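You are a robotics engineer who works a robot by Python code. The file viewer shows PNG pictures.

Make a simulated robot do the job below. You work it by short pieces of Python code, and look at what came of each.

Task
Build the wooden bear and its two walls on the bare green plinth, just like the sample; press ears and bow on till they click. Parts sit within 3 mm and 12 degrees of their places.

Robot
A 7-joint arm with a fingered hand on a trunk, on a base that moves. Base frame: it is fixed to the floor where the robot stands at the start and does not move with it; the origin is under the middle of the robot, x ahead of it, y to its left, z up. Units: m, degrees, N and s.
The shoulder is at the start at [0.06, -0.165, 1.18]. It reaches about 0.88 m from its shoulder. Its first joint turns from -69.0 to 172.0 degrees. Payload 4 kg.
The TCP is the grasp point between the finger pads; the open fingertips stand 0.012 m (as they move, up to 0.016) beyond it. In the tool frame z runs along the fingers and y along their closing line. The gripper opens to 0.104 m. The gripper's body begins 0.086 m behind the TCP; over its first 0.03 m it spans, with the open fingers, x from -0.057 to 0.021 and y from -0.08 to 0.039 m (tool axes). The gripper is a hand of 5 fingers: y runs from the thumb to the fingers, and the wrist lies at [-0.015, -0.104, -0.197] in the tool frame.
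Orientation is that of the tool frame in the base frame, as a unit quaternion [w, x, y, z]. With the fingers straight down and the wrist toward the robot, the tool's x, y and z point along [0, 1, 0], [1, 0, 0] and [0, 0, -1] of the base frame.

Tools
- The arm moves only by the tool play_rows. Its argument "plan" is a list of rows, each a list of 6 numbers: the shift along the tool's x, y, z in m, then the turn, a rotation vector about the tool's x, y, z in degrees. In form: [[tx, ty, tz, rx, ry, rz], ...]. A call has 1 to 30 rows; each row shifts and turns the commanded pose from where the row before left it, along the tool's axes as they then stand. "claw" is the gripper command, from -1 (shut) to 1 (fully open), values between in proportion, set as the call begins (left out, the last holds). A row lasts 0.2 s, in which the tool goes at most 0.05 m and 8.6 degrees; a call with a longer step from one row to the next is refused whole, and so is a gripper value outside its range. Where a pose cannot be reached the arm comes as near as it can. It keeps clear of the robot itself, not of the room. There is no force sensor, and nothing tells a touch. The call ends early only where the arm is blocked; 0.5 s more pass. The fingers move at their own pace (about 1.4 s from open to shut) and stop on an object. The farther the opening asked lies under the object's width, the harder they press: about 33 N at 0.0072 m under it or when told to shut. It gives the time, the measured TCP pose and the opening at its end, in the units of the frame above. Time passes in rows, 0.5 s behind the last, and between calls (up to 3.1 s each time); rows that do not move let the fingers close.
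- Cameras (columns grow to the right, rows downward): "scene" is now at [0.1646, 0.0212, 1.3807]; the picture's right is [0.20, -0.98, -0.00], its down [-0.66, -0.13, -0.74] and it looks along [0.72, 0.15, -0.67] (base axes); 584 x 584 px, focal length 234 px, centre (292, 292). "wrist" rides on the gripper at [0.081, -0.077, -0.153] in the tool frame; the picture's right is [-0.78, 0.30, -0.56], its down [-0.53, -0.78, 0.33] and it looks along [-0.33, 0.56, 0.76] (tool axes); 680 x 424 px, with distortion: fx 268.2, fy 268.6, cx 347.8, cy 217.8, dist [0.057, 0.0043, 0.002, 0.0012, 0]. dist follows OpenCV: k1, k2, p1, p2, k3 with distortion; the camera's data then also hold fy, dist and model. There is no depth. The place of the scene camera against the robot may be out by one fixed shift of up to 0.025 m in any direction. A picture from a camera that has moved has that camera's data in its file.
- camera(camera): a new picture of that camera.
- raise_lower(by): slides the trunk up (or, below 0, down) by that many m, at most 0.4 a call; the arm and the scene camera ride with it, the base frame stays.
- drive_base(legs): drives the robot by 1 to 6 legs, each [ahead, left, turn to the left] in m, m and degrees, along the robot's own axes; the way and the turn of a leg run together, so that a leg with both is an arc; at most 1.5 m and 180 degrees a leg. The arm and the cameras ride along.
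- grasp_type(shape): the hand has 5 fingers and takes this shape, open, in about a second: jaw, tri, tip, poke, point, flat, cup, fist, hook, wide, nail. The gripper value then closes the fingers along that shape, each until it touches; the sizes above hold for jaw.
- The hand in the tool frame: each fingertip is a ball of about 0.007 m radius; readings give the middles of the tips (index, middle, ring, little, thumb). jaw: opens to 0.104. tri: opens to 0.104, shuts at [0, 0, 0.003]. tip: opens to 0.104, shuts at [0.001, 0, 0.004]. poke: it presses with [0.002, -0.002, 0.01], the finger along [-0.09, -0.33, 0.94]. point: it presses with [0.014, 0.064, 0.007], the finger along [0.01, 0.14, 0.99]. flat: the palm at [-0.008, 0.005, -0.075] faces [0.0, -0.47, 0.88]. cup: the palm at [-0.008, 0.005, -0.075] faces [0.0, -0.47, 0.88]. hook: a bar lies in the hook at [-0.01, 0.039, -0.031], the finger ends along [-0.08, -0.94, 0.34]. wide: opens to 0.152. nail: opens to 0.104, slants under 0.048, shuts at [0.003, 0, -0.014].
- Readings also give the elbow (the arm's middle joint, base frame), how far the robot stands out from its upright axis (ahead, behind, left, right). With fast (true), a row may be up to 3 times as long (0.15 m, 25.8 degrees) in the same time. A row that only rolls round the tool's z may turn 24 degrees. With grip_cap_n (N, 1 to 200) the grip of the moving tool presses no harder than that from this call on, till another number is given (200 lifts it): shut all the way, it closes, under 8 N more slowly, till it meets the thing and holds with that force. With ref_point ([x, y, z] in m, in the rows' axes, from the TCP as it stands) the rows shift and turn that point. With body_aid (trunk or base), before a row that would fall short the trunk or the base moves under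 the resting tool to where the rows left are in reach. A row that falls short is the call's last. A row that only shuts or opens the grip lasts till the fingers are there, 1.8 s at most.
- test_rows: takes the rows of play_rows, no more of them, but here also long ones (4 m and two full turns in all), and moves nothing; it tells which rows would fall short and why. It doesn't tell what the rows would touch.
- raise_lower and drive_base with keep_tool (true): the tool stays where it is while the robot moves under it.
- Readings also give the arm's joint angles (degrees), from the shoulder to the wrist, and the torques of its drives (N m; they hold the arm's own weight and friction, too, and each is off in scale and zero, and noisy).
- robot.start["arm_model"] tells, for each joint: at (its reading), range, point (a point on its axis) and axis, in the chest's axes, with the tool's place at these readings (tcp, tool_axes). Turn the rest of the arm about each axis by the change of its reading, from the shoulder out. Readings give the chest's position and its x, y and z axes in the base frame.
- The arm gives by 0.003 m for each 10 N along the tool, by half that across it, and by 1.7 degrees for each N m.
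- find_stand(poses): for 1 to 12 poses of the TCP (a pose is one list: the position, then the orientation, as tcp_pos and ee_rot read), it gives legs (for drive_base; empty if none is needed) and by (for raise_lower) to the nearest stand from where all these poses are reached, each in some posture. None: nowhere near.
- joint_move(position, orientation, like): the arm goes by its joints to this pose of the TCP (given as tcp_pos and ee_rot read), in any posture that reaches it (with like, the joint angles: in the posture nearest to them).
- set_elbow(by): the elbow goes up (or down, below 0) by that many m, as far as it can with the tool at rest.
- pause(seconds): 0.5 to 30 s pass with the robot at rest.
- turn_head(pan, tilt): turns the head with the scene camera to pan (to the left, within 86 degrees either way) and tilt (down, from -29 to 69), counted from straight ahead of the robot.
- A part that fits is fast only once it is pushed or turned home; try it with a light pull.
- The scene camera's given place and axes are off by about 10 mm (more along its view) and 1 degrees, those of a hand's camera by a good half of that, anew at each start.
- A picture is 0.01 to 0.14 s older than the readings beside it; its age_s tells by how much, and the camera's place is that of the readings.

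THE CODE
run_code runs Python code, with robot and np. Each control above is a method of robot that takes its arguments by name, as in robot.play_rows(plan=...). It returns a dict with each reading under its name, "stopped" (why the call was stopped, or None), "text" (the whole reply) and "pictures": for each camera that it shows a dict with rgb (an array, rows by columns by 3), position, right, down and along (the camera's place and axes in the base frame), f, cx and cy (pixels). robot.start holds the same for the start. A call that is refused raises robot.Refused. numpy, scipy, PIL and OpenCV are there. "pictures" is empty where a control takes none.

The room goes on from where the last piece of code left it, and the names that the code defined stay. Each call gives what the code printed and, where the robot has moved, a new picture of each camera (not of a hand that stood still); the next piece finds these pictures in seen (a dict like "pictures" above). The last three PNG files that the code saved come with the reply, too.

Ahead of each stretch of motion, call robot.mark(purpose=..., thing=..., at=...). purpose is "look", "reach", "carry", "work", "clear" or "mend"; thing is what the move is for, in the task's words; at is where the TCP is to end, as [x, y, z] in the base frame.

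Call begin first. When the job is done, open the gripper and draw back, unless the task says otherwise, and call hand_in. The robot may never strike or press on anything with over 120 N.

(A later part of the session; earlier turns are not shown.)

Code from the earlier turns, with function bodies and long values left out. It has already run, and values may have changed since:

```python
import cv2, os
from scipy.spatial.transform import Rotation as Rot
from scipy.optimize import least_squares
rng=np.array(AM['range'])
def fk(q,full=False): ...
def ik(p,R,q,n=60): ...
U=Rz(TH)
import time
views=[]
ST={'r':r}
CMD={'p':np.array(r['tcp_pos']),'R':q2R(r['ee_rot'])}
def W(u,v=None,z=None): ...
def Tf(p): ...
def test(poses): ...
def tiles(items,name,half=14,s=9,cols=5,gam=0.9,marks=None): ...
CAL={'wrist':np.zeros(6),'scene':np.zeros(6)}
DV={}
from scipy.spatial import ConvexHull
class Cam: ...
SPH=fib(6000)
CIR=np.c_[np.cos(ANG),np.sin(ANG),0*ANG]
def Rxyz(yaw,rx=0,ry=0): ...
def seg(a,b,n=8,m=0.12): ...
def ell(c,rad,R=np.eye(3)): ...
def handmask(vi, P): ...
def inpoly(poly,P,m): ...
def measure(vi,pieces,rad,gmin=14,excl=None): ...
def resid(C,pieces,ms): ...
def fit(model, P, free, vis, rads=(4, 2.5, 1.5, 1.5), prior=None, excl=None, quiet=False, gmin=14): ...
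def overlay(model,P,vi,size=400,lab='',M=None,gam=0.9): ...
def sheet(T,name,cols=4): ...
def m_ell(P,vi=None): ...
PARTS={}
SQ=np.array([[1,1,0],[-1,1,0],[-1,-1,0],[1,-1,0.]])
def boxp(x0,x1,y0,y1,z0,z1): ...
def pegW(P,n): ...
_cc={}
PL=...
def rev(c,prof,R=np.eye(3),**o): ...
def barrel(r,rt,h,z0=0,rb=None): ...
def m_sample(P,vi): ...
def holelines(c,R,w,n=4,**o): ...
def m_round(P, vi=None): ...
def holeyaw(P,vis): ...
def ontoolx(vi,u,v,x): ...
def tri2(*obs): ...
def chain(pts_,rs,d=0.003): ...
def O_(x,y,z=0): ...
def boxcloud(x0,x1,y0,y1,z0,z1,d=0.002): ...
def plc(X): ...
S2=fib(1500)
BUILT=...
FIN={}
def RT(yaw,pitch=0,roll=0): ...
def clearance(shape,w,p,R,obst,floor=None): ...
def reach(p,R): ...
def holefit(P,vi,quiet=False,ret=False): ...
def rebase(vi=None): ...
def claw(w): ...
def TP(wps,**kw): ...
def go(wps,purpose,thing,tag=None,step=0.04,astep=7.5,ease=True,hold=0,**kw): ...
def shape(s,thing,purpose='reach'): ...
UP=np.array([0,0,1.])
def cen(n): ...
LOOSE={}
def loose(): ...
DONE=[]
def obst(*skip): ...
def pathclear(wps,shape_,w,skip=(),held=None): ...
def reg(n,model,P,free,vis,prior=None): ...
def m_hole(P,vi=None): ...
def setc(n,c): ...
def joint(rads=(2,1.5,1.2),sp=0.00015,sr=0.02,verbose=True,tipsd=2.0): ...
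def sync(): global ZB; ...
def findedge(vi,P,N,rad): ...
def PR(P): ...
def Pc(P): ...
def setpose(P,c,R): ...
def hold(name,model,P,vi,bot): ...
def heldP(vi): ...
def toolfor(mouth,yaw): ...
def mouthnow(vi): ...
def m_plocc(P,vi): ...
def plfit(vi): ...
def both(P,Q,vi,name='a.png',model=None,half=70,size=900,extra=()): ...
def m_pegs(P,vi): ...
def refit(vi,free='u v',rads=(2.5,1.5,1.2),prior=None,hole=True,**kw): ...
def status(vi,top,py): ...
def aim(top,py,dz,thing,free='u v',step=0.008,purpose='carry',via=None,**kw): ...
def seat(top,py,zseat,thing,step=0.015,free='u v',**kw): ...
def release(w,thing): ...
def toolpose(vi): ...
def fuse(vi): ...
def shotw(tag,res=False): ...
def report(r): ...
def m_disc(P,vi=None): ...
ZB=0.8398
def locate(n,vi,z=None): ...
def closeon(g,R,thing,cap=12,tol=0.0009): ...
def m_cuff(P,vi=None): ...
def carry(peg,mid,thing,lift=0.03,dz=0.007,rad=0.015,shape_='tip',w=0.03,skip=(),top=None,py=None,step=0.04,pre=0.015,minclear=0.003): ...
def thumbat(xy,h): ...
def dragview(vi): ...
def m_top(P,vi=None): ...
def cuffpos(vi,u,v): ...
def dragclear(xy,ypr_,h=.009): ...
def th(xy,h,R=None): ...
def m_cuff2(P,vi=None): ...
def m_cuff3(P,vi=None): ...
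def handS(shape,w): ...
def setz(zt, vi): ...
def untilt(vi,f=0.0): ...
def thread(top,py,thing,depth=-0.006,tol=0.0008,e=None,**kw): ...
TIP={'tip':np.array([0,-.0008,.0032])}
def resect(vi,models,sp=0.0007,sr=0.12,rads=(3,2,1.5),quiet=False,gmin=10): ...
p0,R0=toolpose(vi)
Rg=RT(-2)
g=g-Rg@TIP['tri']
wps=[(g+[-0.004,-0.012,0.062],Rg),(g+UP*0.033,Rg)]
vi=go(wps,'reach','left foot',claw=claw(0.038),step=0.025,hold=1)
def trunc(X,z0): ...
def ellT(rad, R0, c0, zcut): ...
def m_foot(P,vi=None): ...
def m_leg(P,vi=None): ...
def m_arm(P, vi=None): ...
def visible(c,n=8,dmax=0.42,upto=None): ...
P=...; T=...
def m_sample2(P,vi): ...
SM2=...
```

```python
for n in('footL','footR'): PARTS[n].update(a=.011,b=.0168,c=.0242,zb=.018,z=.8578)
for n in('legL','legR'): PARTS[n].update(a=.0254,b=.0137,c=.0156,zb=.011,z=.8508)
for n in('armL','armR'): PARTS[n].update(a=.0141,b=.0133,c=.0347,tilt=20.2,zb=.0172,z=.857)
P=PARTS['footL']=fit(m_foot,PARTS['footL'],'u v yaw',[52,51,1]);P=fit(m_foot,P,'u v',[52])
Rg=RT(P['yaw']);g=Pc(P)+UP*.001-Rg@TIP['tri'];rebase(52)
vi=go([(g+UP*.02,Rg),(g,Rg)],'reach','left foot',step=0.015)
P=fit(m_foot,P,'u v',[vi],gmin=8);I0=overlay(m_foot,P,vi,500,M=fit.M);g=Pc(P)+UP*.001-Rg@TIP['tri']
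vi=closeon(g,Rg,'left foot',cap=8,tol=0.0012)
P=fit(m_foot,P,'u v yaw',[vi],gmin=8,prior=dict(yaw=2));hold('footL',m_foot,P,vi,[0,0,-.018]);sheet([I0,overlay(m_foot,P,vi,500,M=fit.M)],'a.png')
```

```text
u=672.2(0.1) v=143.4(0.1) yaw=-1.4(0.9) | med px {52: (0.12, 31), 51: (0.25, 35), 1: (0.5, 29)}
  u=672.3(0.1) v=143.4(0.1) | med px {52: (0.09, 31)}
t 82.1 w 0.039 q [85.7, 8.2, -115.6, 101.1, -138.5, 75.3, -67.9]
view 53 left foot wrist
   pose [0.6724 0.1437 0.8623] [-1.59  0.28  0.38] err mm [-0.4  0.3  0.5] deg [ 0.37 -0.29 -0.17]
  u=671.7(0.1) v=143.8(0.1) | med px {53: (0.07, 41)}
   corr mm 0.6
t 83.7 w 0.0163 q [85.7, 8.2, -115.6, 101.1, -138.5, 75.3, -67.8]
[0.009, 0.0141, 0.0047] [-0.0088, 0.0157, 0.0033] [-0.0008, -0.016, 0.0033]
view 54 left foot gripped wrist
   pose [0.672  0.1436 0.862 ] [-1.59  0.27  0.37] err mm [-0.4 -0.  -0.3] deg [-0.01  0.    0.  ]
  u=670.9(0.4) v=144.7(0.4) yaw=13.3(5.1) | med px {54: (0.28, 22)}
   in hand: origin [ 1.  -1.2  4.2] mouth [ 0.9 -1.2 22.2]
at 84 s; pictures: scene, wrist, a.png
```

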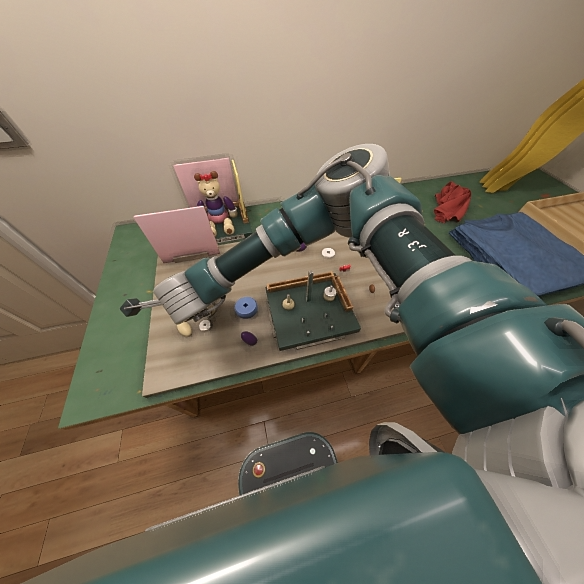

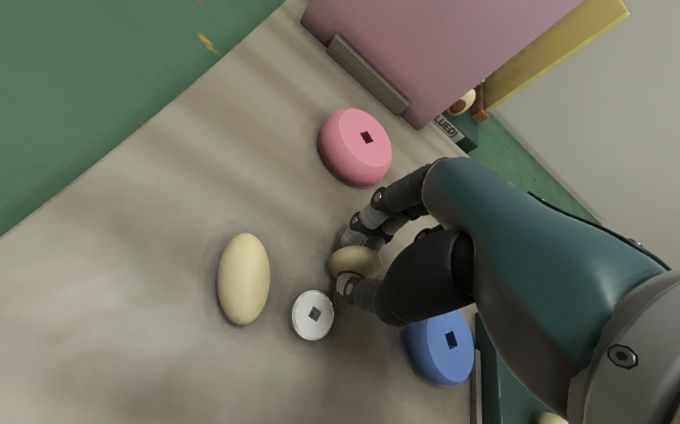

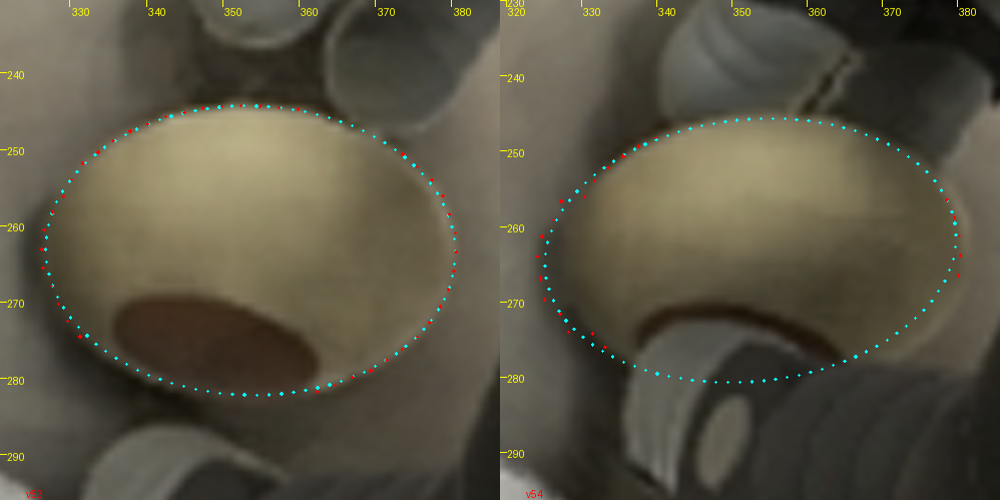

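```python
def handmask(vi,P,fingers=True):
    if views[vi]['cam']!='wrist': return np.zeros(len(P),bool)
    C=Cam(vi);tp=np.array(views[vi]['r']['fingertips']);p,R=toolpose(vi);m=np.zeros(len(P),bool);nail=tp[4][2]<-.008
    bases=[[0.011,0.022,-0.075],[-0.008,0.025,-0.075],[-0.026,0.02,-0.07],[-0.044,0.015,-0.07]]
    S_=[]
    if fingers and not MASKOPT.get('nofingers'):
        for i in range(4):
            t=np.linspace(0,1,20)[:,None];x=tp[i]*(1-t)+np.array(bases[i])*t
            if tp[i][2]>-.03: x=x+np.array([0,1,0])*max(0,0.05-tp[i][1])*(0.8 if nail else 0.55)*np.sin(np.pi*t)
            S_.append(np.c_[x,0.0065+.003*t])
    t4=tp[4];ip=t4+([0,-.021,-.009] if nail else [0,-max(0,.055+t4[1])*.3+.006*(t4[1]<-.05),-.022])
    S_.append(chain([t4,ip,(0,-max(.036,-t4[1]*.68),-.056),(-.003,-.03,-.092)],[.0083,.0095,.011,.014]))
    S_=np.concatenate(S_);X=S_[:,:3]@R.T+p;rad=S_[:,3]*268/((X-C.c)@C.R[2])+1.2
    m=(np.linalg.norm(P[:,None]-C(X)[None],axis=2)<rad).any(1)
    poly=np.array([(420,185),(440,154),(470,154),(680,270),(680,424),(565,424),(475,310),(400,342),(380,300),(383,275),(400,252),(430,232)],np.float32)
    return m|np.array([cv2.pointPolygonTest(poly,(float(a),float(b)),True)>-1.5 for a,b in P])
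MASKOPT={}
def m_foot(P,vi=None):
    c=Pc(P);R=PR(P);rad=np.array([P['a'],P['b'],P['c']])
    A=ellT(rad,np.eye(3),np.zeros(3),-P['zb'])@R.T+c
    y=P['sb']*CIR[:,0];z=P['sc']*CIR[:,1]+P['sz'];Sl=np.c_[-P['a']*np.sqrt(1-(y/P['b'])**2-(z/P['c'])**2),y,z]
    def kp(X,p,C):
        n=(((X-c)@R)/rad**2)@R.T;n/=np.linalg.norm(n,axis=1)[:,None];v=C.c-X;v/=np.linalg.norm(v,axis=1)[:,None];return (n*v).sum(1)>0.25
    So=Sl@R.T+c
    return [('hull',A,dict(top=1,keep=lambda X,p,C:~inpoly(C(So)[ConvexHull(C(So)).vertices],p,2.0))),('loop',So,dict(top=1,keep=kp))]
Pr=fit(m_foot,dict(PARTS['footR'],sb=.009,sc=.011,sz=-.001),'u v yaw sb sc sz',[9,8,10,21,19],rads=(4,2.5,1.5,1.2))
for n in('footL','footR'): PARTS[n].update({k:Pr[k] for k in('sb','sc','sz')})
PARTS['footR']=Pr
MASKOPT['nofingers']=1
P53=fit(m_foot,PARTS['footL'],'u v yaw rx ry',[53],gmin=8,prior=dict(rx=10,ry=10))
P=fit(m_foot,P53,'u v z yaw rx ry',[54],gmin=6,rads=(4,3,2,1.5,1.2),prior=dict(z=.0005,rx=15,ry=15,yaw=15))
sheet([overlay(m_foot,Pr,9,450),overlay(m_foot,P53,53,450),overlay(m_foot,P,54,450,M=fit.M,gam=.6)],'a.png')
```

```text
u=776.6(0.1) v=-387.7(0.1) yaw=0.6(0.4) sb=9.4(0.1) sc=11.2(0.1) sz=0.1(0.1) | med px {9: (0.12, 87), 8: (0.1, 67), 10: (0.13, 87), 21: (0.1, 34), 19: (0.06, 31)}
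  u=671.5(0.1) v=143.9(0.1) yaw=-0.8(0.5) rx=-0.0(1.1) ry=0.6(0.4) | med px {53: (0.16, 72)}
  u=671.1(0.3) v=143.2(0.3) z=858.2(0.5) yaw=3.5(0.7) rx=0.8(1.3) ry=1.3(0.5) | med px {54: (0.12, 66)}
at 84 s; pictures: a.png
```

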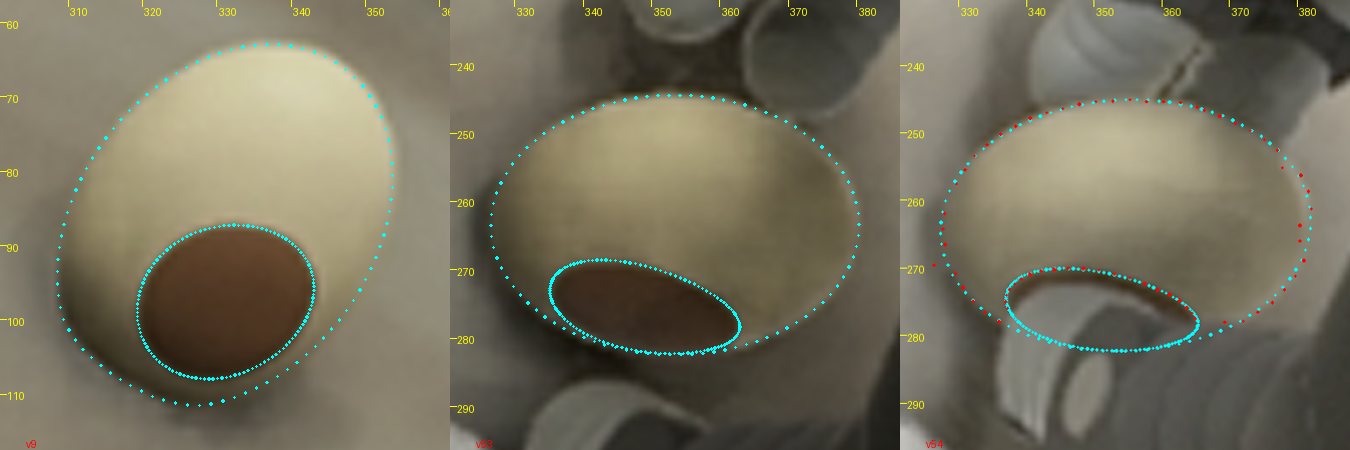

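```python
hold('footL',m_foot,P,54,[0,0,-.018]);untilt(54,0.5)
PL.update(hl=.0145,hf=.0175)
vi,top,py=carry('fL',[(0.64,0.10,0.925),(0.56,-0.04,0.935)],'left foot',lift=0.035,dz=0.006,shape_='tri',w=.02,rad=.012)
P=refit(vi,'u v z yaw rx ry',rads=(3,2,1.5,1.2),prior=dict(z=.0004,rx=3,ry=3,yaw=5),gmin=6);e=status(vi,top,py);both(P,PL,vi,half=55)
print(ST['r']['fingertips'])
```

```text
in hand: origin [-0.5 -0.9  3.8] mouth [-0.4 -1.4 21.8]
hover [ 0.5321 -0.0895  0.907 ] [-5.7538  0.9582  0.0057]
clearance (np.float64(0.0065), 'fL', array([ 0.532, -0.09 ,  0.907]))
Traceback (most recent call last):
  File "code68", line 4, in <module>
    vi,top,py=carry('fL',[(0.64,0.10,0.925),(0.56,-0.04,0.935)],'left foot',lift=0.035,dz=0.006,shape_='tri',w=.02,rad=.012)
              ~~~~~^^^^^^^^^^^^^^^^^^^^^^^^^^^^^^^^^^^^^^^^^^^^^^^^^^^^^^^^^^^^^^^^^^^^^^^^^^^^^^^^^^^^^^^^^^^^^^^^^^^^^^^^^
  File "code34", line 14, in carry
    return go(wps,'carry',thing,step=step),top,py
           ~~^^^^^^^^^^^^^^^^^^^^^^^^^^^^^
  File "code22", line 13, in go
    if 'every row' not in t_['text']: raise RuntimeError(t_['text'])
                                      ^^^^^^^^^^^^^^^^^^^^^^^^^^^^^^
RuntimeError: would fall short: row 8, 9 (row 8: joint 4 at its end (1 is at the shoulder); short by 0.01 m and 0.0 degrees; the last pose is in reach with the trunk moved by 0.05 m; with body_aid the robot looks for a place from which the rows are in reach)
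fingertips at the last pose, as now bent (base frame): [[0.532, 0.157, 0.905], [0.539, 0.141, 0.905], [0.522, 0.118, 0.967], [0.525, 0.107, 0.973], [0.506, 0.139, 0.906]]
at 84 s; pictures: scene, wrist
```

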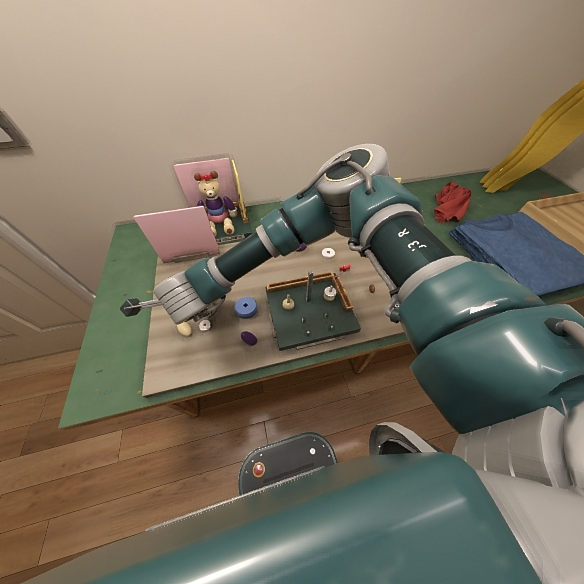

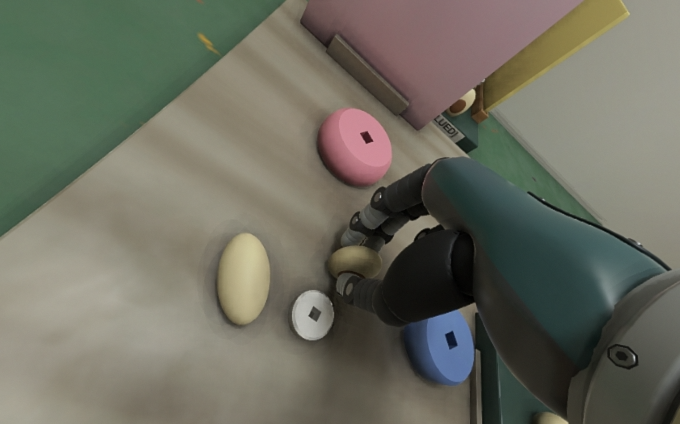

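```python
def trunk(by,purpose,thing,**kw):
    robot.mark(purpose=purpose,thing=thing,at=[float(x) for x in CMD['p']+UP*(0 if kw.get('keep_tool') else by)])
    r=robot.raise_lower(by=by,**kw);ST['r']=r;report(r)
    if not kw.get('keep_tool'): CMD['p']=CMD['p']+UP*by
    return shotw('trunk')
vi=trunk(0.07,'carry','left foot')
top,py=pegW(PL,'fL');ph,Rh=toolfor(top+UP*.006,py)
wps=[(np.array([0.57,-0.025,0.935]),Rh),(ph+UP*.015,Rh),(ph,Rh)]
assert pathclear(wps,'tri',.02,['footL'],held=np.array([[0,0,.008,.014]]))>0.003
vi=go(wps,'carry','left foot')
P=refit(vi,'u v z yaw rx ry',rads=(3,2,1.5,1.2),prior=dict(z=.0004,rx=3,ry=3,yaw=5),gmin=6);e=status(vi,top,py);both(P,PL,vi,half=55)
print(ST['r']['fingertips'])
```

```text
t 85.1 w 0.0156 q [85.5, 8.1, -115.7, 100.8, -138.7, 75.2, -67.9]
view 55 trunk wrist
   pose [0.6736 0.1436 0.9315] [-1.6   0.25  0.33] err mm [ 1.6 -0.  -0.5] deg [-0.03  0.02 -0.01]
clearance (np.float64(0.0044), 'fL', array([ 0.532, -0.09 ,  0.907]))
Traceback (most recent call last):
  File "code69", line 11, in <module>
    vi=go(wps,'carry','left foot')
  File "code22", line 13, in go
    if 'every row' not in t_['text']: raise RuntimeError(t_['text'])
                                      ^^^^^^^^^^^^^^^^^^^^^^^^^^^^^^
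RuntimeError: would fall short: row 9 (row 9: joint 3, 5 at its end (1 is at the shoulder); short by 0.019 m and 0.0 degrees; another posture of the arm reaches the last pose; with body_aid the robot looks for a place from which the rows are in reach)
fingertips at the last pose, as now bent (base frame): [[0.529, 0.156, 0.905], [0.538, 0.14, 0.905], [0.523, 0.118, 0.974], [0.526, 0.106, 0.98], [0.504, 0.138, 0.905]]
at 85 s; pictures: scene, wrist
```

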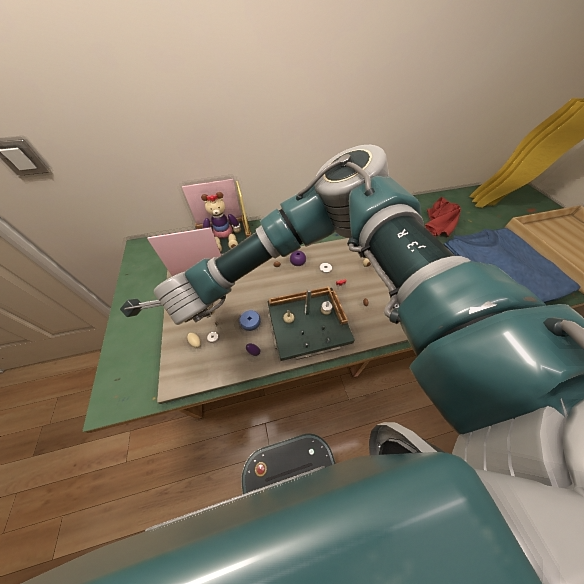

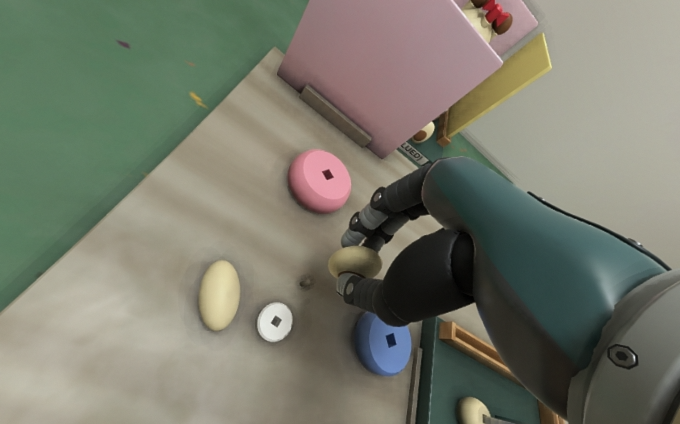

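```python
def ikfix(p,R,q,j,n=40):
    q=np.array(q,float);fr=[i for i in range(7) if i!=j]
    for it in range(n):
        T,P_,A=fk(q,True);e=np.r_[p-T[:3,3],0.2*Rot.from_matrix(R@T[:3,:3].T).as_rotvec()]
        if np.linalg.norm(e)<1e-4: return q,True
        J=np.r_[np.cross(A,T[:3,3]-P_).T,0.2*A.T][:,fr];dq=np.linalg.solve(J.T@J+1e-6*np.eye(6),J.T@e);dq*=min(1,0.3/np.abs(dq).max());q[fr]+=np.degrees(dq)
    return q,False
def manifold(p,R,dz=0,du=0,dv=0,q0_=None,show=False):
    r_=ST['r'];Cc=np.array(r_['chest axes']).T;cp=np.array(r_['chest position'])+W(du,dv,dz);pp,RR=Cc.T@(W(p)-cp),Cc.T@U@R
    global rng
    save=rng;rng=save.copy();rng[4]=[-260,60];rng[6]=[-260,120];rng[5]=[0,150];rng[3]=[0,160];rng[2]=[-170,0]
    q,e=ik(pp,RR,q0_ if q0_ is not None else [85,40,-105,110,-135,80,-70]);rng=save;out=[]
    if e>1e-3: return -99,None
    for sgn in(1,-1):
        qq=q.copy()
        for k in range(25):
            qq2,ok=ikfix(pp,RR,qq+np.eye(7)[2]*sgn*5*(k>0),2)
            if not ok or np.abs(qq2-qq).max()>40: break
            qq=qq2;m=np.minimum(qq-rng[:,0],rng[:,1]-qq);out.append((m.min(),int(m.argmin())+1,qq.copy()))
    if not out: return -99,None
    if show:
        for o in sorted(out,key=lambda o:o[2][2])[::2]: print(round(o[0],1),o[1],o[2].round(0))
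    b=max(out,key=lambda o:o[0]);return round(b[0],1),(b[1],b[2].round(0))
print(ST['r']['chest position'])
ps_=toolfor(top-UP*.017,py)
for du in(0,-.04,-.08):
    for dz in(-.10,-.07,-.035,0,.05): print(du,dz,manifold(*ps_,dz=dz,du=du))
manifold(*ps_,show=True)
```

```text
[0.1527, 0.1046, 1.302]
0 -0.1 (np.float64(-3.8), (4, array([  22.,   53.,  -53.,  148., -168.,   98., -106.])))
0 -0.07 (np.float64(-0.5), (4, array([  79.,   55., -121.,  144., -164.,   86.,  -69.])))
0 -0.035 (np.float64(-2.9), (5, array([  96.,   37., -148.,  140., -167.,   79.,  -45.])))
0 0 (np.float64(-6.7), (5, array([  91.,   34., -150.,  135., -171.,   78.,  -41.])))
0 0.05 (np.float64(-9.4), (5, array([  87.,   25., -156.,  127., -173.,   76.,  -31.])))
-0.04 -0.1 (np.float64(2.5), (4, array([  34.,   55.,  -61.,  141., -161.,   93., -103.])))
-0.04 -0.07 (np.float64(5.5), (4, array([  94.,   48., -133.,  139., -158.,   76.,  -63.])))
-0.04 -0.035 (np.float64(1.2), (5, array([  98.,   39., -145.,  134., -163.,   72.,  -50.])))
-0.04 0 (np.float64(-2.9), (5, array([  93.,   36., -147.,  130., -167.,   72.,  -46.])))
-0.04 0.05 (np.float64(-6.7), (5, array([  89.,   27., -153.,  122., -171.,   69.,  -35.])))
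-0.08 -0.1 (np.float64(9.2), (4, array([  55.,   56.,  -79.,  135., -154.,   86.,  -96.])))
-0.08 -0.07 (np.float64(10.2), (5, array([ 100.,   45., -136.,  132., -154.,   69.,  -63.])))
-0.08 -0.035 (np.float64(5.1), (5, array([  95.,   42., -138.,  128., -159.,   68.,  -59.])))
-0.08 0 (np.float64(1.0), (5, array([  94.,   36., -144.,  124., -163.,   65.,  -51.])))
-0.08 0.05 (np.float64(-3.8), (3, array([  90.,   28., -151.,  117., -167.,   63.,  -40.])))
-97.7 3 [  62.  -69. -245.  135. -180.   60.   86.]
-87.7 3 [  71.  -67. -235.  135. -179.   60.   82.]
-77.7 3 [  79.  -64. -225.  135. -178.   60.   76.]
-67.7 3 [  87.  -60. -215.  135. -176.   60.   69.]
-57.7 3 [  95.  -53. -205.  135. -174.   61.   59.]
-47.7 3 [ 100.  -42. -195.  135. -172.   63.   46.]
-37.7 3 [ 104.  -26. -185.  135. -170.   65.   27.]
-27.7 3 [ 104.   -5. -175.  135. -168.   70.    4.]
-17.7 3 [ 100.   14. -165.  135. -168.   74.  -18.]
-7.7 3 [  94.   29. -155.  135. -170.   77.  -34.]
-7.5 5 [  87.   39. -145.  135. -172.   79.  -47.]
-9.1 5 [  79.   46. -135.  135. -173.   80.  -57.]
-10.4 5 [  70.   51. -125.  135. -174.   81.  -65.]
-11.1 5 [  66.   53. -120.  135. -175.   81.  -68.]
-12.3 5 [  57.   55. -110.  135. -176.   82.  -74.]
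-13.4 5 [  48.   56. -100.  135. -177.   82.  -80.]
-14.5 5 [  39.   57.  -90.  135. -178.   82.  -85.]
-15.6 5 [  30.   56.  -80.  135. -180.   83.  -91.]
-16.8 5 [  21.   55.  -70.  135. -181.   83.  -96.]
-18.0 5 [  12.   52.  -60.  135. -182.   82. -102.]
-19.5 5 [   3.   48.  -50.  135. -183.   82. -110.]
-21.2 5 [  -5.   43.  -40.  135. -185.   81. -118.]
-23.2 5 [ -13.   34.  -30.  135. -187.   80. -130.]
-25.4 5 [ -19.   21.  -20.  135. -189.   78. -145.]
-27.4 5 [ -24.    3.  -10.  135. -191.   74. -164.]
at 85 s; pictures: none, as the robot has not moved
```

```python
POS={'fL':((.532,-.09,.884),-5),'fR':((.531,-.15,.884),-3),'fRp':((.777,-.388,.862),0),'cLp':((.6325,.156,.832),21),'cL':((.622,-.065,.89),30),'pkp':((.783,.171,.856),-33),'post':((.63,-.121,.91),-5),'postH':((.63,-.121,1.04),-5),
'blp':((.655,.045,.855),-56),'chp':((.861,-.158,.855),-22),'aRp':((.776,-.483,.86),-15),'aR':((.622,-.172,.915),-15),'lLp':((.634,.206,.855),-62),'lL':((.57,-.09,.876),-90),'lRp':((.522,-.409,.855),-99),'lR':((.57,-.15,.876),-90),
'hdp':((.58,-.49,.868),-5),'eLp':((.853,-.08,.853),-9),'eRp':((.6285,-.313,.853),-98),'pwp':((.895,.186,1.0),0),'ywp':((.895,-.44,1.0),0),'yw':((.623,-.215,1.06),-90)}
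def manifold2(p,R,**k):
    global rng
    r=manifold(p,R,**k);return r[0]
t=time.time()
print('            ',' '.join('%5s'%k for k in POS))
for du,dv,dz in [(0,0,-.07),(-.05,0,-.07),(0,.06,-.04),(0,.12,-.04),(-.04,.06,-.06),(-.04,.10,-.04),(0,-.08,-.05)]:
    print('%.2f %.2f %.2f'%(du,dv,dz),' '.join('%5.0f'%manifold2(np.array(p),RT(y),du=du,dv=dv,dz=dz) for p,y in POS.values()))
print(time.time()-t)
```

```text
fL    fR   fRp   cLp    cL   pkp  post postH   blp   chp   aRp    aR   lLp    lL   lRp    lR   hdp   eLp   eRp   pwp   ywp    yw
0.00 0.00 -0.07    -0    -1    16    18    17    17    13     8    24    34    18    11     6    20    25    18    12    33    24    16   -22    14
-0.05 0.00 -0.07     7     6     3    21    26    10    21    17    25    38     5    20     6    21    26    19     4    38    25   -99   -99    15
0.00 0.06 -0.04    -7     2   -11     9    21    25    12     9    22    33   -11    12    14    19    30    19   -25    32    28    27   -99    13
0.00 0.12 -0.04     1    -0   -32     4    24    31    16    12    25    36   -46    16    22    19    31    21   -55    34    32    36   -99    13
-0.04 0.06 -0.06     2     8   -16    15    26    23    19    16    24    39   -19    19    14    19    32    21   -24    38    28    19   -99    15
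-0.04 0.10 -0.04     2    11   -33     9    30    28    18    18    26    40   -99    18    19    21    34    22   -36    39    31    26   -99    14
0.00 -0.08 -0.05     6     1    38    19    14   -99    17    10    18    32    41    14   -99    21    21    21    29    32    21   -99    -1    17
10.119644165039062
at 85 s; pictures: none, as the robot has not moved
```

```python
def drive(legs,purpose,thing,**kw):
    d=W(legs[0][0],legs[0][1],0)*(0 if kw.get('keep_tool') else 1)
    robot.mark(purpose=purpose,thing=thing,at=[float(x) for x in CMD['p']+d])
    r=robot.drive_base(legs=legs,**kw);ST['r']=r;report(r);print(r['robot x, y, heading'],Tf(r['chest position']));CMD['p']=CMD['p']+d
    return shotw('drive')
vi=drive([[-0.06,-0.008,0]],'carry','left foot')
vi=trunk(-0.07,'carry','left foot',keep_tool=True)
wps=[(np.array([0.56,-0.02,0.94]),Rh),(ph+UP*.015,Rh),(ph,Rh)]
assert pathclear(wps,'tri',.02,['footL'],held=np.array([[0,0,.008,.014]]))>0.003
test(TP(wps+[ps_]))
vi=go(wps,'carry','left foot')
P=refit(vi,'u v z yaw rx ry',rads=(3,2,1.5,1.2),prior=dict(z=.0004,rx=3,ry=3,yaw=5),gmin=6);e=status(vi,top,py);both(P,PL,vi,half=55)
print(ST['r']['fingertips'])
```

```text
t 86.7 w 0.0156 q [85.6, 8.1, -115.7, 100.8, -138.2, 75.2, -68.2]
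[0.1017, 0.068, 25.9] [0.1233 0.0204 1.3017]
view 56 drive wrist
   pose [0.6144 0.1342 0.9314] [-1.59  0.05  0.15] err mm [ 0.7 -1.5 -0.2] deg [-0.17  0.21  0.01]
t 88.6 w 0.0152 q [93.1, 10.1, -110.6, 106.0, -130.2, 78.9, -71.2]
view 57 trunk wrist
   pose [0.6147 0.1346 0.9327] [-1.6   0.06  0.12] err mm [0.3 0.4 1.3] deg [-0.03 -0.01 -0.01]
clearance (np.float64(0.0044), 'fL', array([ 0.532, -0.09 ,  0.907]))
every row is in reach
fingertips at the last pose, as now bent (base frame): [[0.53, 0.157, 0.88], [0.537, 0.14, 0.88], [0.523, 0.118, 0.949], [0.526, 0.107, 0.954], [0.505, 0.138, 0.88]]
t 91.1 w 0.0158 q [94.2, 48.3, -126.2, 137.6, -152.1, 77.3, -67.4]
view 58 left foot wrist
   resect v58 [ 0.02 -0.59  0.31] [-0.04 -0.04  0.06] med 0.16 167
   pose [ 0.5319 -0.0895  0.9055] [-5.77  0.82  0.01] err mm [-0.2  0.  -1.5] deg [ 0.02  0.14 -0.02]
  u=530.7(0.3) v=-89.9(0.4) z=902.2(0.7) yaw=0.4(0.6) rx=0.0(0.9) ry=0.8(0.4) | med px {58: (0.08, 63)}
   slip mm [-0.26 -0.    0.6 ] deg [np.float64(0.0), np.float64(0.7), np.float64(1.1)]
   in hand: origin [-0.5 -1.2  3.2] mouth [-0.5 -1.7 21.2]
>> mouth-target mm [-0.75  0.02  5.07] tilt 0.0 0.8 yaw err 1.1
[[0.0093, 0.0121, 0.0037], [-0.0075, 0.0151, 0.003], [-0.025, -0.0043, -0.0658], [-0.0373, -0.0058, -0.071], [-0.0008, -0.016, 0.0033]]
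at 91 s; pictures: scene, wrist, a.png
```

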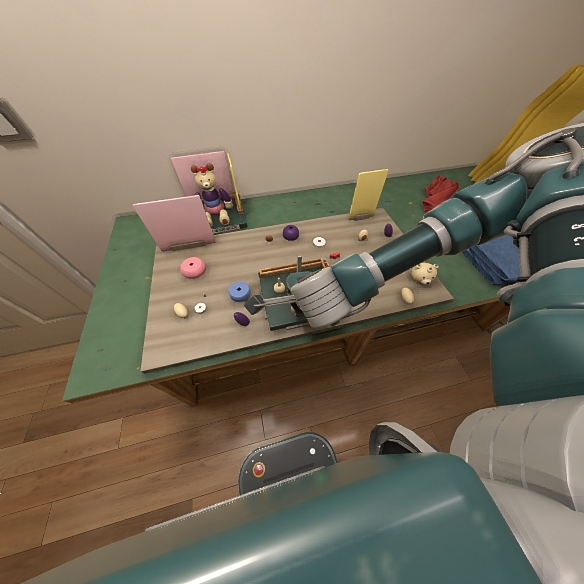

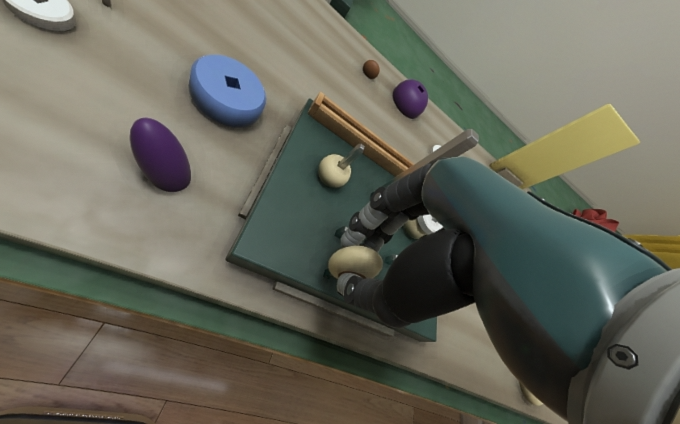

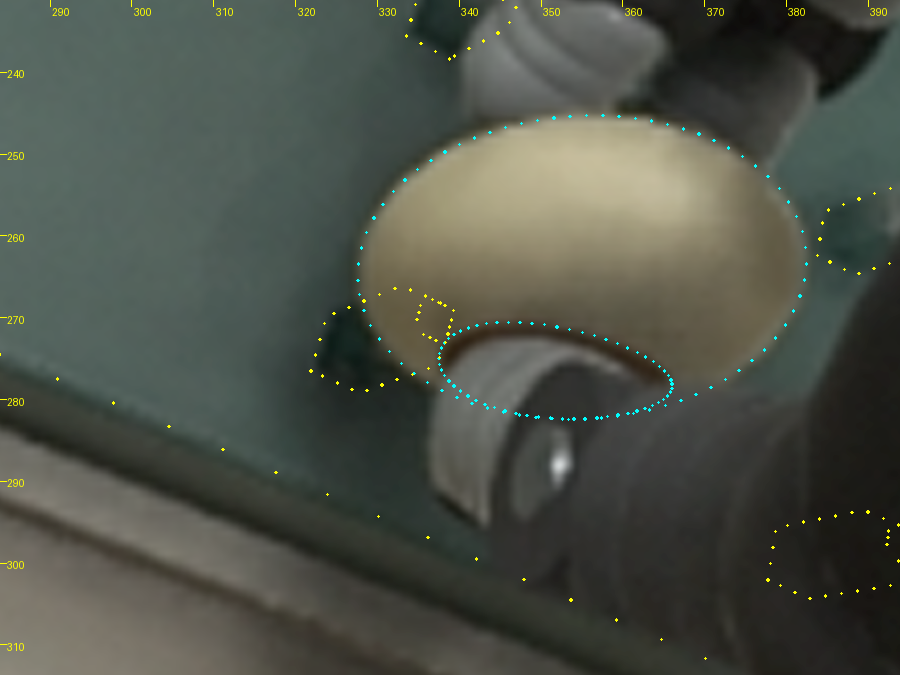

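```python
c=np.array([.6718,.1437,ZB])
def pinview(c,vis,h=.008):
    X=np.r_[SQ*.003+c,SQ*.003+c+UP*h]
    tiles([('pin',v,*Cam(v)(c+UP*.004)[0],[(Cam(v)(X),'cyan')]) for v in vis],'a.png',half=14,s=15,cols=3,gam=.7)
pinview(c,[55,56,57])
```

```text
at 91 s; pictures: a.png
```

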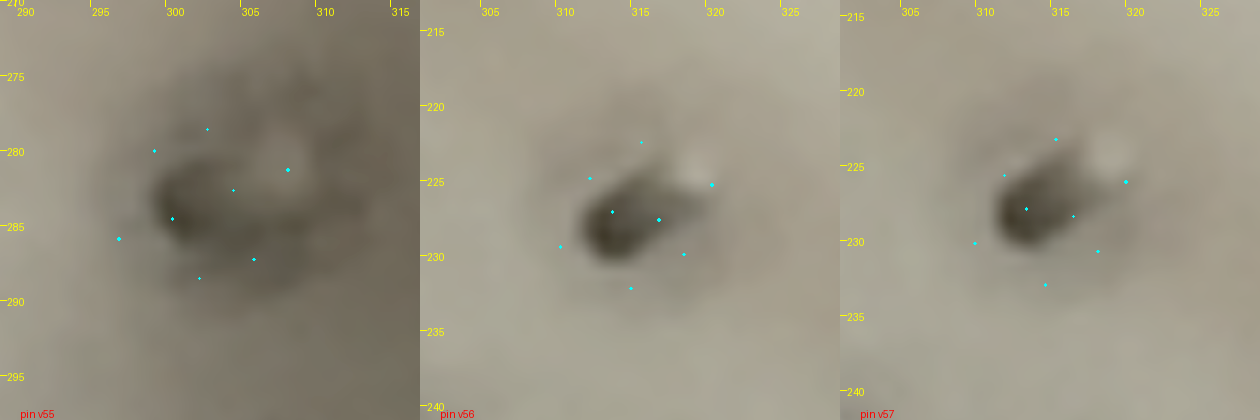

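```python
def addpin(n,c): BUILT['pin_'+n]=boxcloud(-.003,.003,-.003,.003,0,.015)+[c[0],c[1],ZB]
addpin('footL',c)
vi,e,ok=thread(top,py,'left foot',e=e,tol=0.001,gmin=6,depth=-0.007)
if ok:
    vi,e=aim(top,py,-PL['hf']+0.0004,'left foot',step=0.006,gmin=6)
both(heldP(vi),PL,vi,half=55)
```

```text
t 92.3 w 0.0161 q [92.0, 47.4, -126.7, 136.6, -155.0, 78.5, -65.3]
view 59 left foot wrist
   resect v59 [ 0.15 -0.32  0.06] [-0.03 -0.03  0.03] med 0.15 164
   pose [ 0.533  -0.0898  0.8952] [-6.74  1.81  0.09] err mm [ 0.6 -0.2  1.8] deg [ 0.01 -0.18  0.14]
  u=531.9(0.1) v=-90.0(0.1) | med px {59: (0.11, 64)}
   slip mm [0.07 0.14 0.  ] deg [np.float64(0.0), np.float64(0.0), np.float64(0.0)]
   in hand: origin [-0.4 -1.1  3.2] mouth [-0.4 -1.6 21.2]
>> mouth-target mm [ 0.76 -0.06 -5.25] tilt 0.0 -0.2 yaw err 0.1
entered [11.7, -0.56, 4.52, 1.4, -0.88, 0.4, 0.04]
t 93.1 w 0.0164 q [90.3, 46.9, -127.2, 135.5, -157.0, 78.1, -64.5]
view 60 left foot wrist
   resect v60 [ 0.11 -0.47  1.23] [-0.04 -0.02  0.05] med 0.15 165
   pose [ 0.5328 -0.0897  0.884 ] [-6.79  1.91  0.06] err mm [ 0.5 -0.   0.7] deg [-0.03 -0.28  0.09]
  u=531.9(0.1) v=-90.1(0.1) | med px {60: (0.15, 56)}
   slip mm [ 0.14 -0.18  0.  ] deg [np.float64(0.0), np.float64(0.0), np.float64(0.0)]
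   in hand: origin [-0.5 -1.   3.3] mouth [-0.5 -1.5 21.2]
>> mouth-target mm [  0.78  -0.21 -16.45] tilt -0.0 -0.3 yaw err 0.1
at 93 s; pictures: scene, wrist, a.png
```

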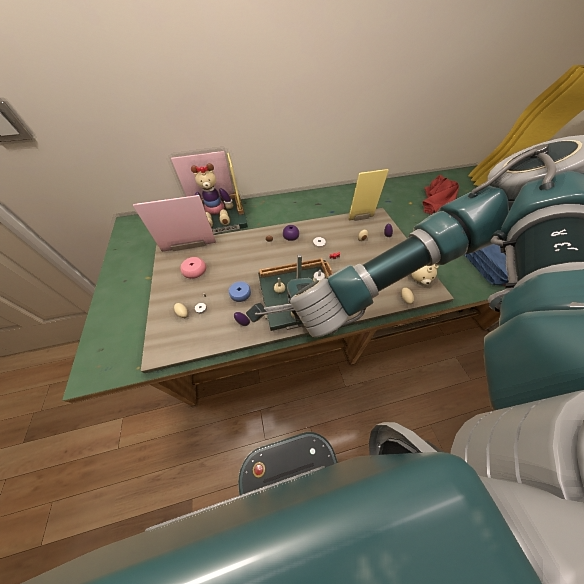

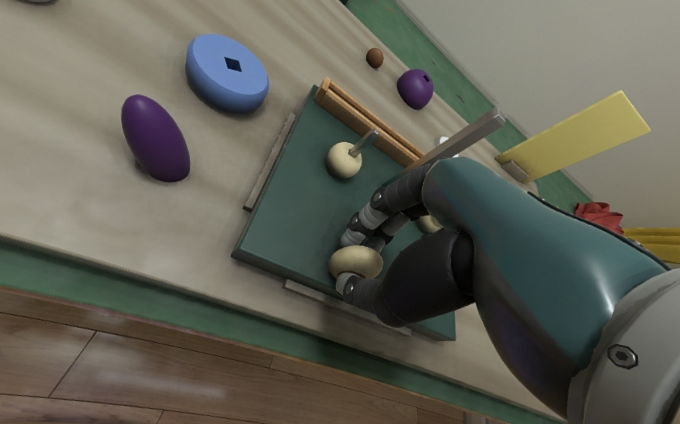

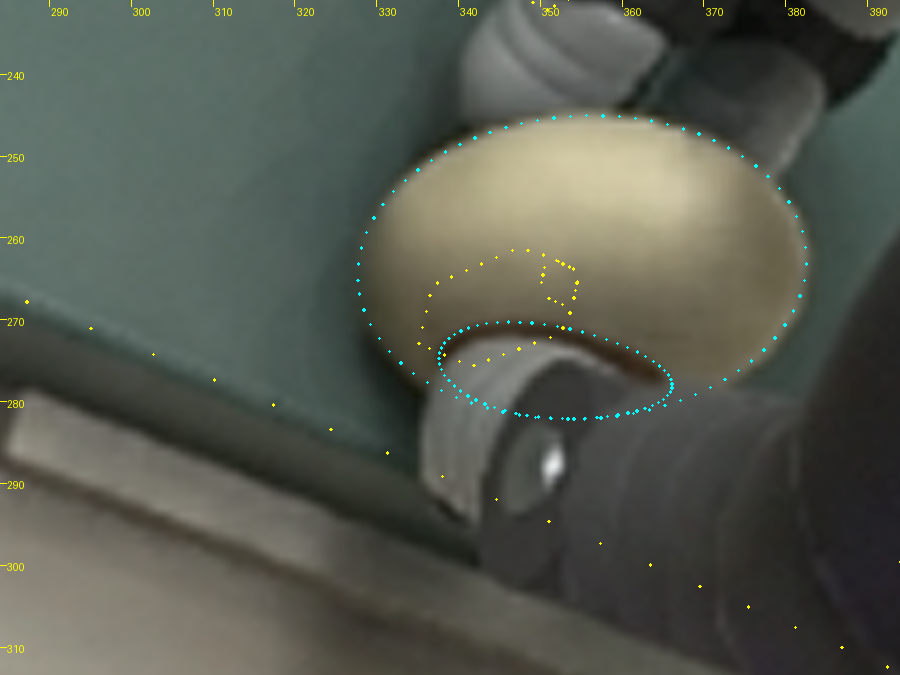

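```python
_loose=loose
def loose():
    _loose()
    for n in('armL','armR'):
        if n not in DONE: LOOSE[n]=m_arm(PARTS[n])[0][1][::4]
    return LOOSE
for s,sn in((1,'L'),(-1,'R')):
    FIN['leg'+sn]=plc(S2*[.0254,.0137,.0156]+[-.06,s*.03,.011]);FIN['foot'+sn]=plc(S2*[.011,.0168,.0242]+[-.099,s*.03,.018])
    FIN['arm'+sn]=plc(ellT([.0141,.0133,.0347],Rxyz(0,s*20.2),np.array([-.008,s*.0505,.0502]),.033)[::4]);FIN['ear'+sn]=plc(S2*[.007,.0127,.0125]+[.006,s*.0245,.153])
FIN['pink']=plc(rev([0,0,0],barrel(.037,.0293,.026))[1]);FIN['blue']=plc(rev([0,0,.026],barrel(.03,.0265,.024))[1])
z=np.linspace(-.034,0,25);FIN['chest']=plc(rev([0,0,.084],list(zip(.0292*np.sqrt(np.clip(1-((z+.0243)/.0282)**2,1e-4,1)),z)))[1]);FIN['collar']=plc(rev([0,0,0],[(.021,.084),(.021,.089),(.021,.094)])[1])
FIN['head']=plc(np.r_[S2*[.028,.0335,.0285]+[0,0,.119],S2*.01+[-.028,0,.116]])
Pl=heldP(vi);vi=release(0.034,'left foot')
Pl=fit(m_foot,dict(Pl,z=PL['pz']+.018),'u v yaw rx ry',[vi],prior=dict(rx=2,ry=2));print((Pc(Pl)-top)*1000);I0=overlay(m_foot,Pl,vi,450)
p0,R0=toolpose(vi);P=PARTS['footR'];Rg=RT(P['yaw']-2);g=Pc(P)+UP*.001-Rg@TIP['tri']
wps=[(p0+UP*0.04,R0),(p0+[0.005,-0.09,0.07],R0),(np.array([.64,-.32,.95]),Rg),(g+[-.01,0.005,0.062],Rg),(g+UP*0.033,Rg)]
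assert pathclear(wps,'tri',.034,['footL','fL'])>.003;print(clearance('tri',.036,g,Rg,obst('footR'),ZB));test(TP(wps+[(g,Rg)]))
vi=go(wps,'reach','right foot',claw=claw(0.037))
P=fit(m_foot,P,'u v yaw',[vi]);sheet([I0,overlay(m_foot,P,vi,450,M=fit.M)],'a.png')
```

```text
t 94.6 w 0.0333 q [90.3, 47.0, -127.3, 135.5, -157.0, 78.1, -64.6]
view 61 left foot released wrist
   resect v61 [ 0.89 -0.29  0.49] [-0.03 -0.1   0.02] med 0.12 148
   pose [ 0.5333 -0.0907  0.8832] [-6.81  1.91  0.01] err mm [ 0.5 -1.  -0.7] deg [-0.05  0.02 -0.03]
  u=532.3(0.1) v=-90.8(0.1) yaw=-1.1(0.6) rx=1.6(0.7) ry=0.4(0.5) | med px {61: (0.18, 66)}
[ 1.0693 -0.8854  0.5   ]
clearance (np.float64(0.0060999999999999995), 'lL', array([ 0.533, -0.091,  0.888]))
(np.float64(0.011500000000000066), 'floor')
every row is in reach
fingertips at the last pose, as now bent (base frame): [[0.884, -0.006, 0.856], [0.891, -0.023, 0.856], [0.869, -0.05, 0.917], [0.872, -0.061, 0.923], [0.843, -0.034, 0.857]]
t 98.5 w 0.0352 q [91.1, 58.8, -118.2, 69.2, -92.2, 29.2, -160.4]
view 62 right foot wrist
   pose [ 0.776  -0.3879  0.8935] [-1.67 -0.38 -0.11] err mm [-1.2 -0.2 -1.3] deg [-0.1   0.38 -0.22]
  u=777.0(0.1) v=-387.8(0.1) yaw=-0.4(0.6) | med px {62: (0.13, 51)}
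at 98 s; pictures: scene, wrist, a.png
```

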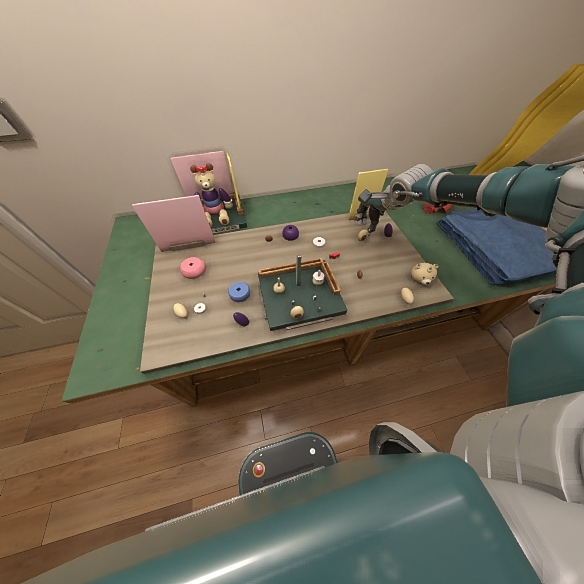

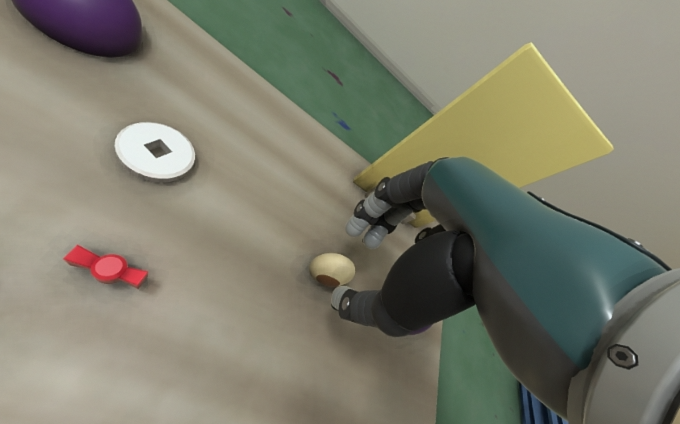

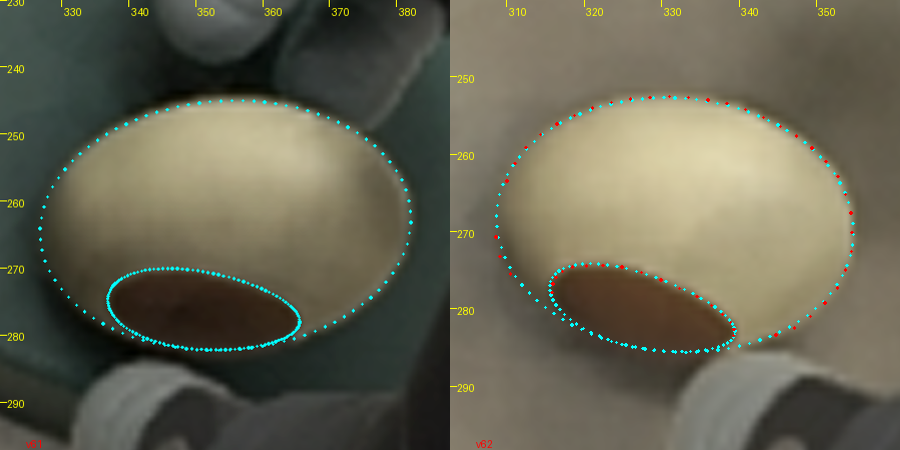

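```python
Rg=RT(-3);g=Pc(P)+UP*.001-Rg@TIP['tri']
vi=go([(g+UP*.02,Rg),(g,Rg)],'reach','right foot',step=0.015)
P=fit(m_foot,P,'u v',[vi],gmin=8);g=Pc(P)+UP*.001-Rg@TIP['tri']
vi=closeon(g,Rg,'right foot',cap=8,tol=0.0012)
P=fit(m_foot,P,'u v z yaw rx ry',[vi],gmin=6,rads=(4,3,2,1.5,1.2),prior=dict(z=.0004,rx=5,ry=5,yaw=15));hold('footR',m_foot,P,vi,[0,0,-.018]);untilt(vi,.5);I0=overlay(m_foot,P,vi,450,M=fit.M)
assert ST['r']['width']>0.012 and abs(P['yaw'])<10
addpin('footR',Pc(P))
vi,top,py=carry('fR',[(0.72,-0.35,0.935),(0.56,-0.22,0.94)],'right foot',lift=0.03,dz=0.006,shape_='tri',w=.02,rad=.012)
P=refit(vi,'u v z yaw rx ry',rads=(3,2,1.5,1.2),prior=dict(z=.0003,rx=2,ry=2,yaw=5),gmin=6);e=status(vi,top,py);both(P,PL,vi,half=55);I0.save('b.png')
```

```text
t 99.6 w 0.0352 q [87.0, 56.9, -118.4, 66.5, -93.4, 25.1, -157.8]
view 63 right foot wrist
   pose [ 0.7764 -0.3881  0.8622] [-2.71 -0.01  0.25] err mm [-1.2 -0.3  0.4] deg [ 0.25 -0.    0.29]
  u=776.7(0.0) v=-387.8(0.1) | med px {63: (0.16, 69)}
   corr mm 1.0
t 101.4 w 0.0168 q [87.0, 57.0, -118.4, 66.5, -93.4, 25.2, -157.8]
[0.0082, 0.0155, 0.0036] [-0.0084, 0.0157, 0.0041] [0.0003, -0.0147, 0.0025]
view 64 right foot gripped wrist
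   pose [ 0.7762 -0.3883  0.8621] [-2.71 -0.02  0.24] err mm [-0.2 -0.2 -0.1] deg [-0.01  0.01 -0.01]
  u=776.1(0.3) v=-387.1(0.3) z=859.6(0.6) yaw=1.8(0.5) rx=2.3(0.9) ry=0.9(0.5) | med px {64: (0.09, 63)}
   in hand: origin [ 1.2 -0.1  2.6] mouth [ 1.8 -0.4 20.6]
hover [ 0.5305 -0.1513  0.9057] [-5.2114  0.5035 -0.8775]
clearance (np.float64(0.0035), 'pin_footR', array([ 0.776, -0.388,  0.867]))
t 104.9 w 0.017 q [90.1, 63.5, -122.4, 137.7, -155.1, 71.5, -81.1]
view 65 right foot wrist
   resect v65 [-0.27 -0.52  0.17] [-0.05  0.03  0.04] med 0.1 225
   pose [ 0.533  -0.1501  0.9043] [-5.5   0.59 -1.05] err mm [ 2.4  1.2 -1.4] deg [-0.18 -0.07 -0.3 ]
  u=532.5(0.3) v=-148.5(0.3) z=902.1(0.5) yaw=0.7(0.5) rx=-0.2(0.7) ry=-0.2(0.3) | med px {65: (0.11, 68)}
   slip mm [-0.44  0.5   0.42] deg [np.float64(-0.1), np.float64(-0.2), np.float64(1.7)]
   in hand: origin [ 1.6 -0.6  2.1] mouth [ 1.9 -0.7 20.1]
>> mouth-target mm [2.07 1.58 5.  ] tilt -0.2 -0.2 yaw err 1.4
at 105 s; pictures: scene, wrist, a.png, b.png
```

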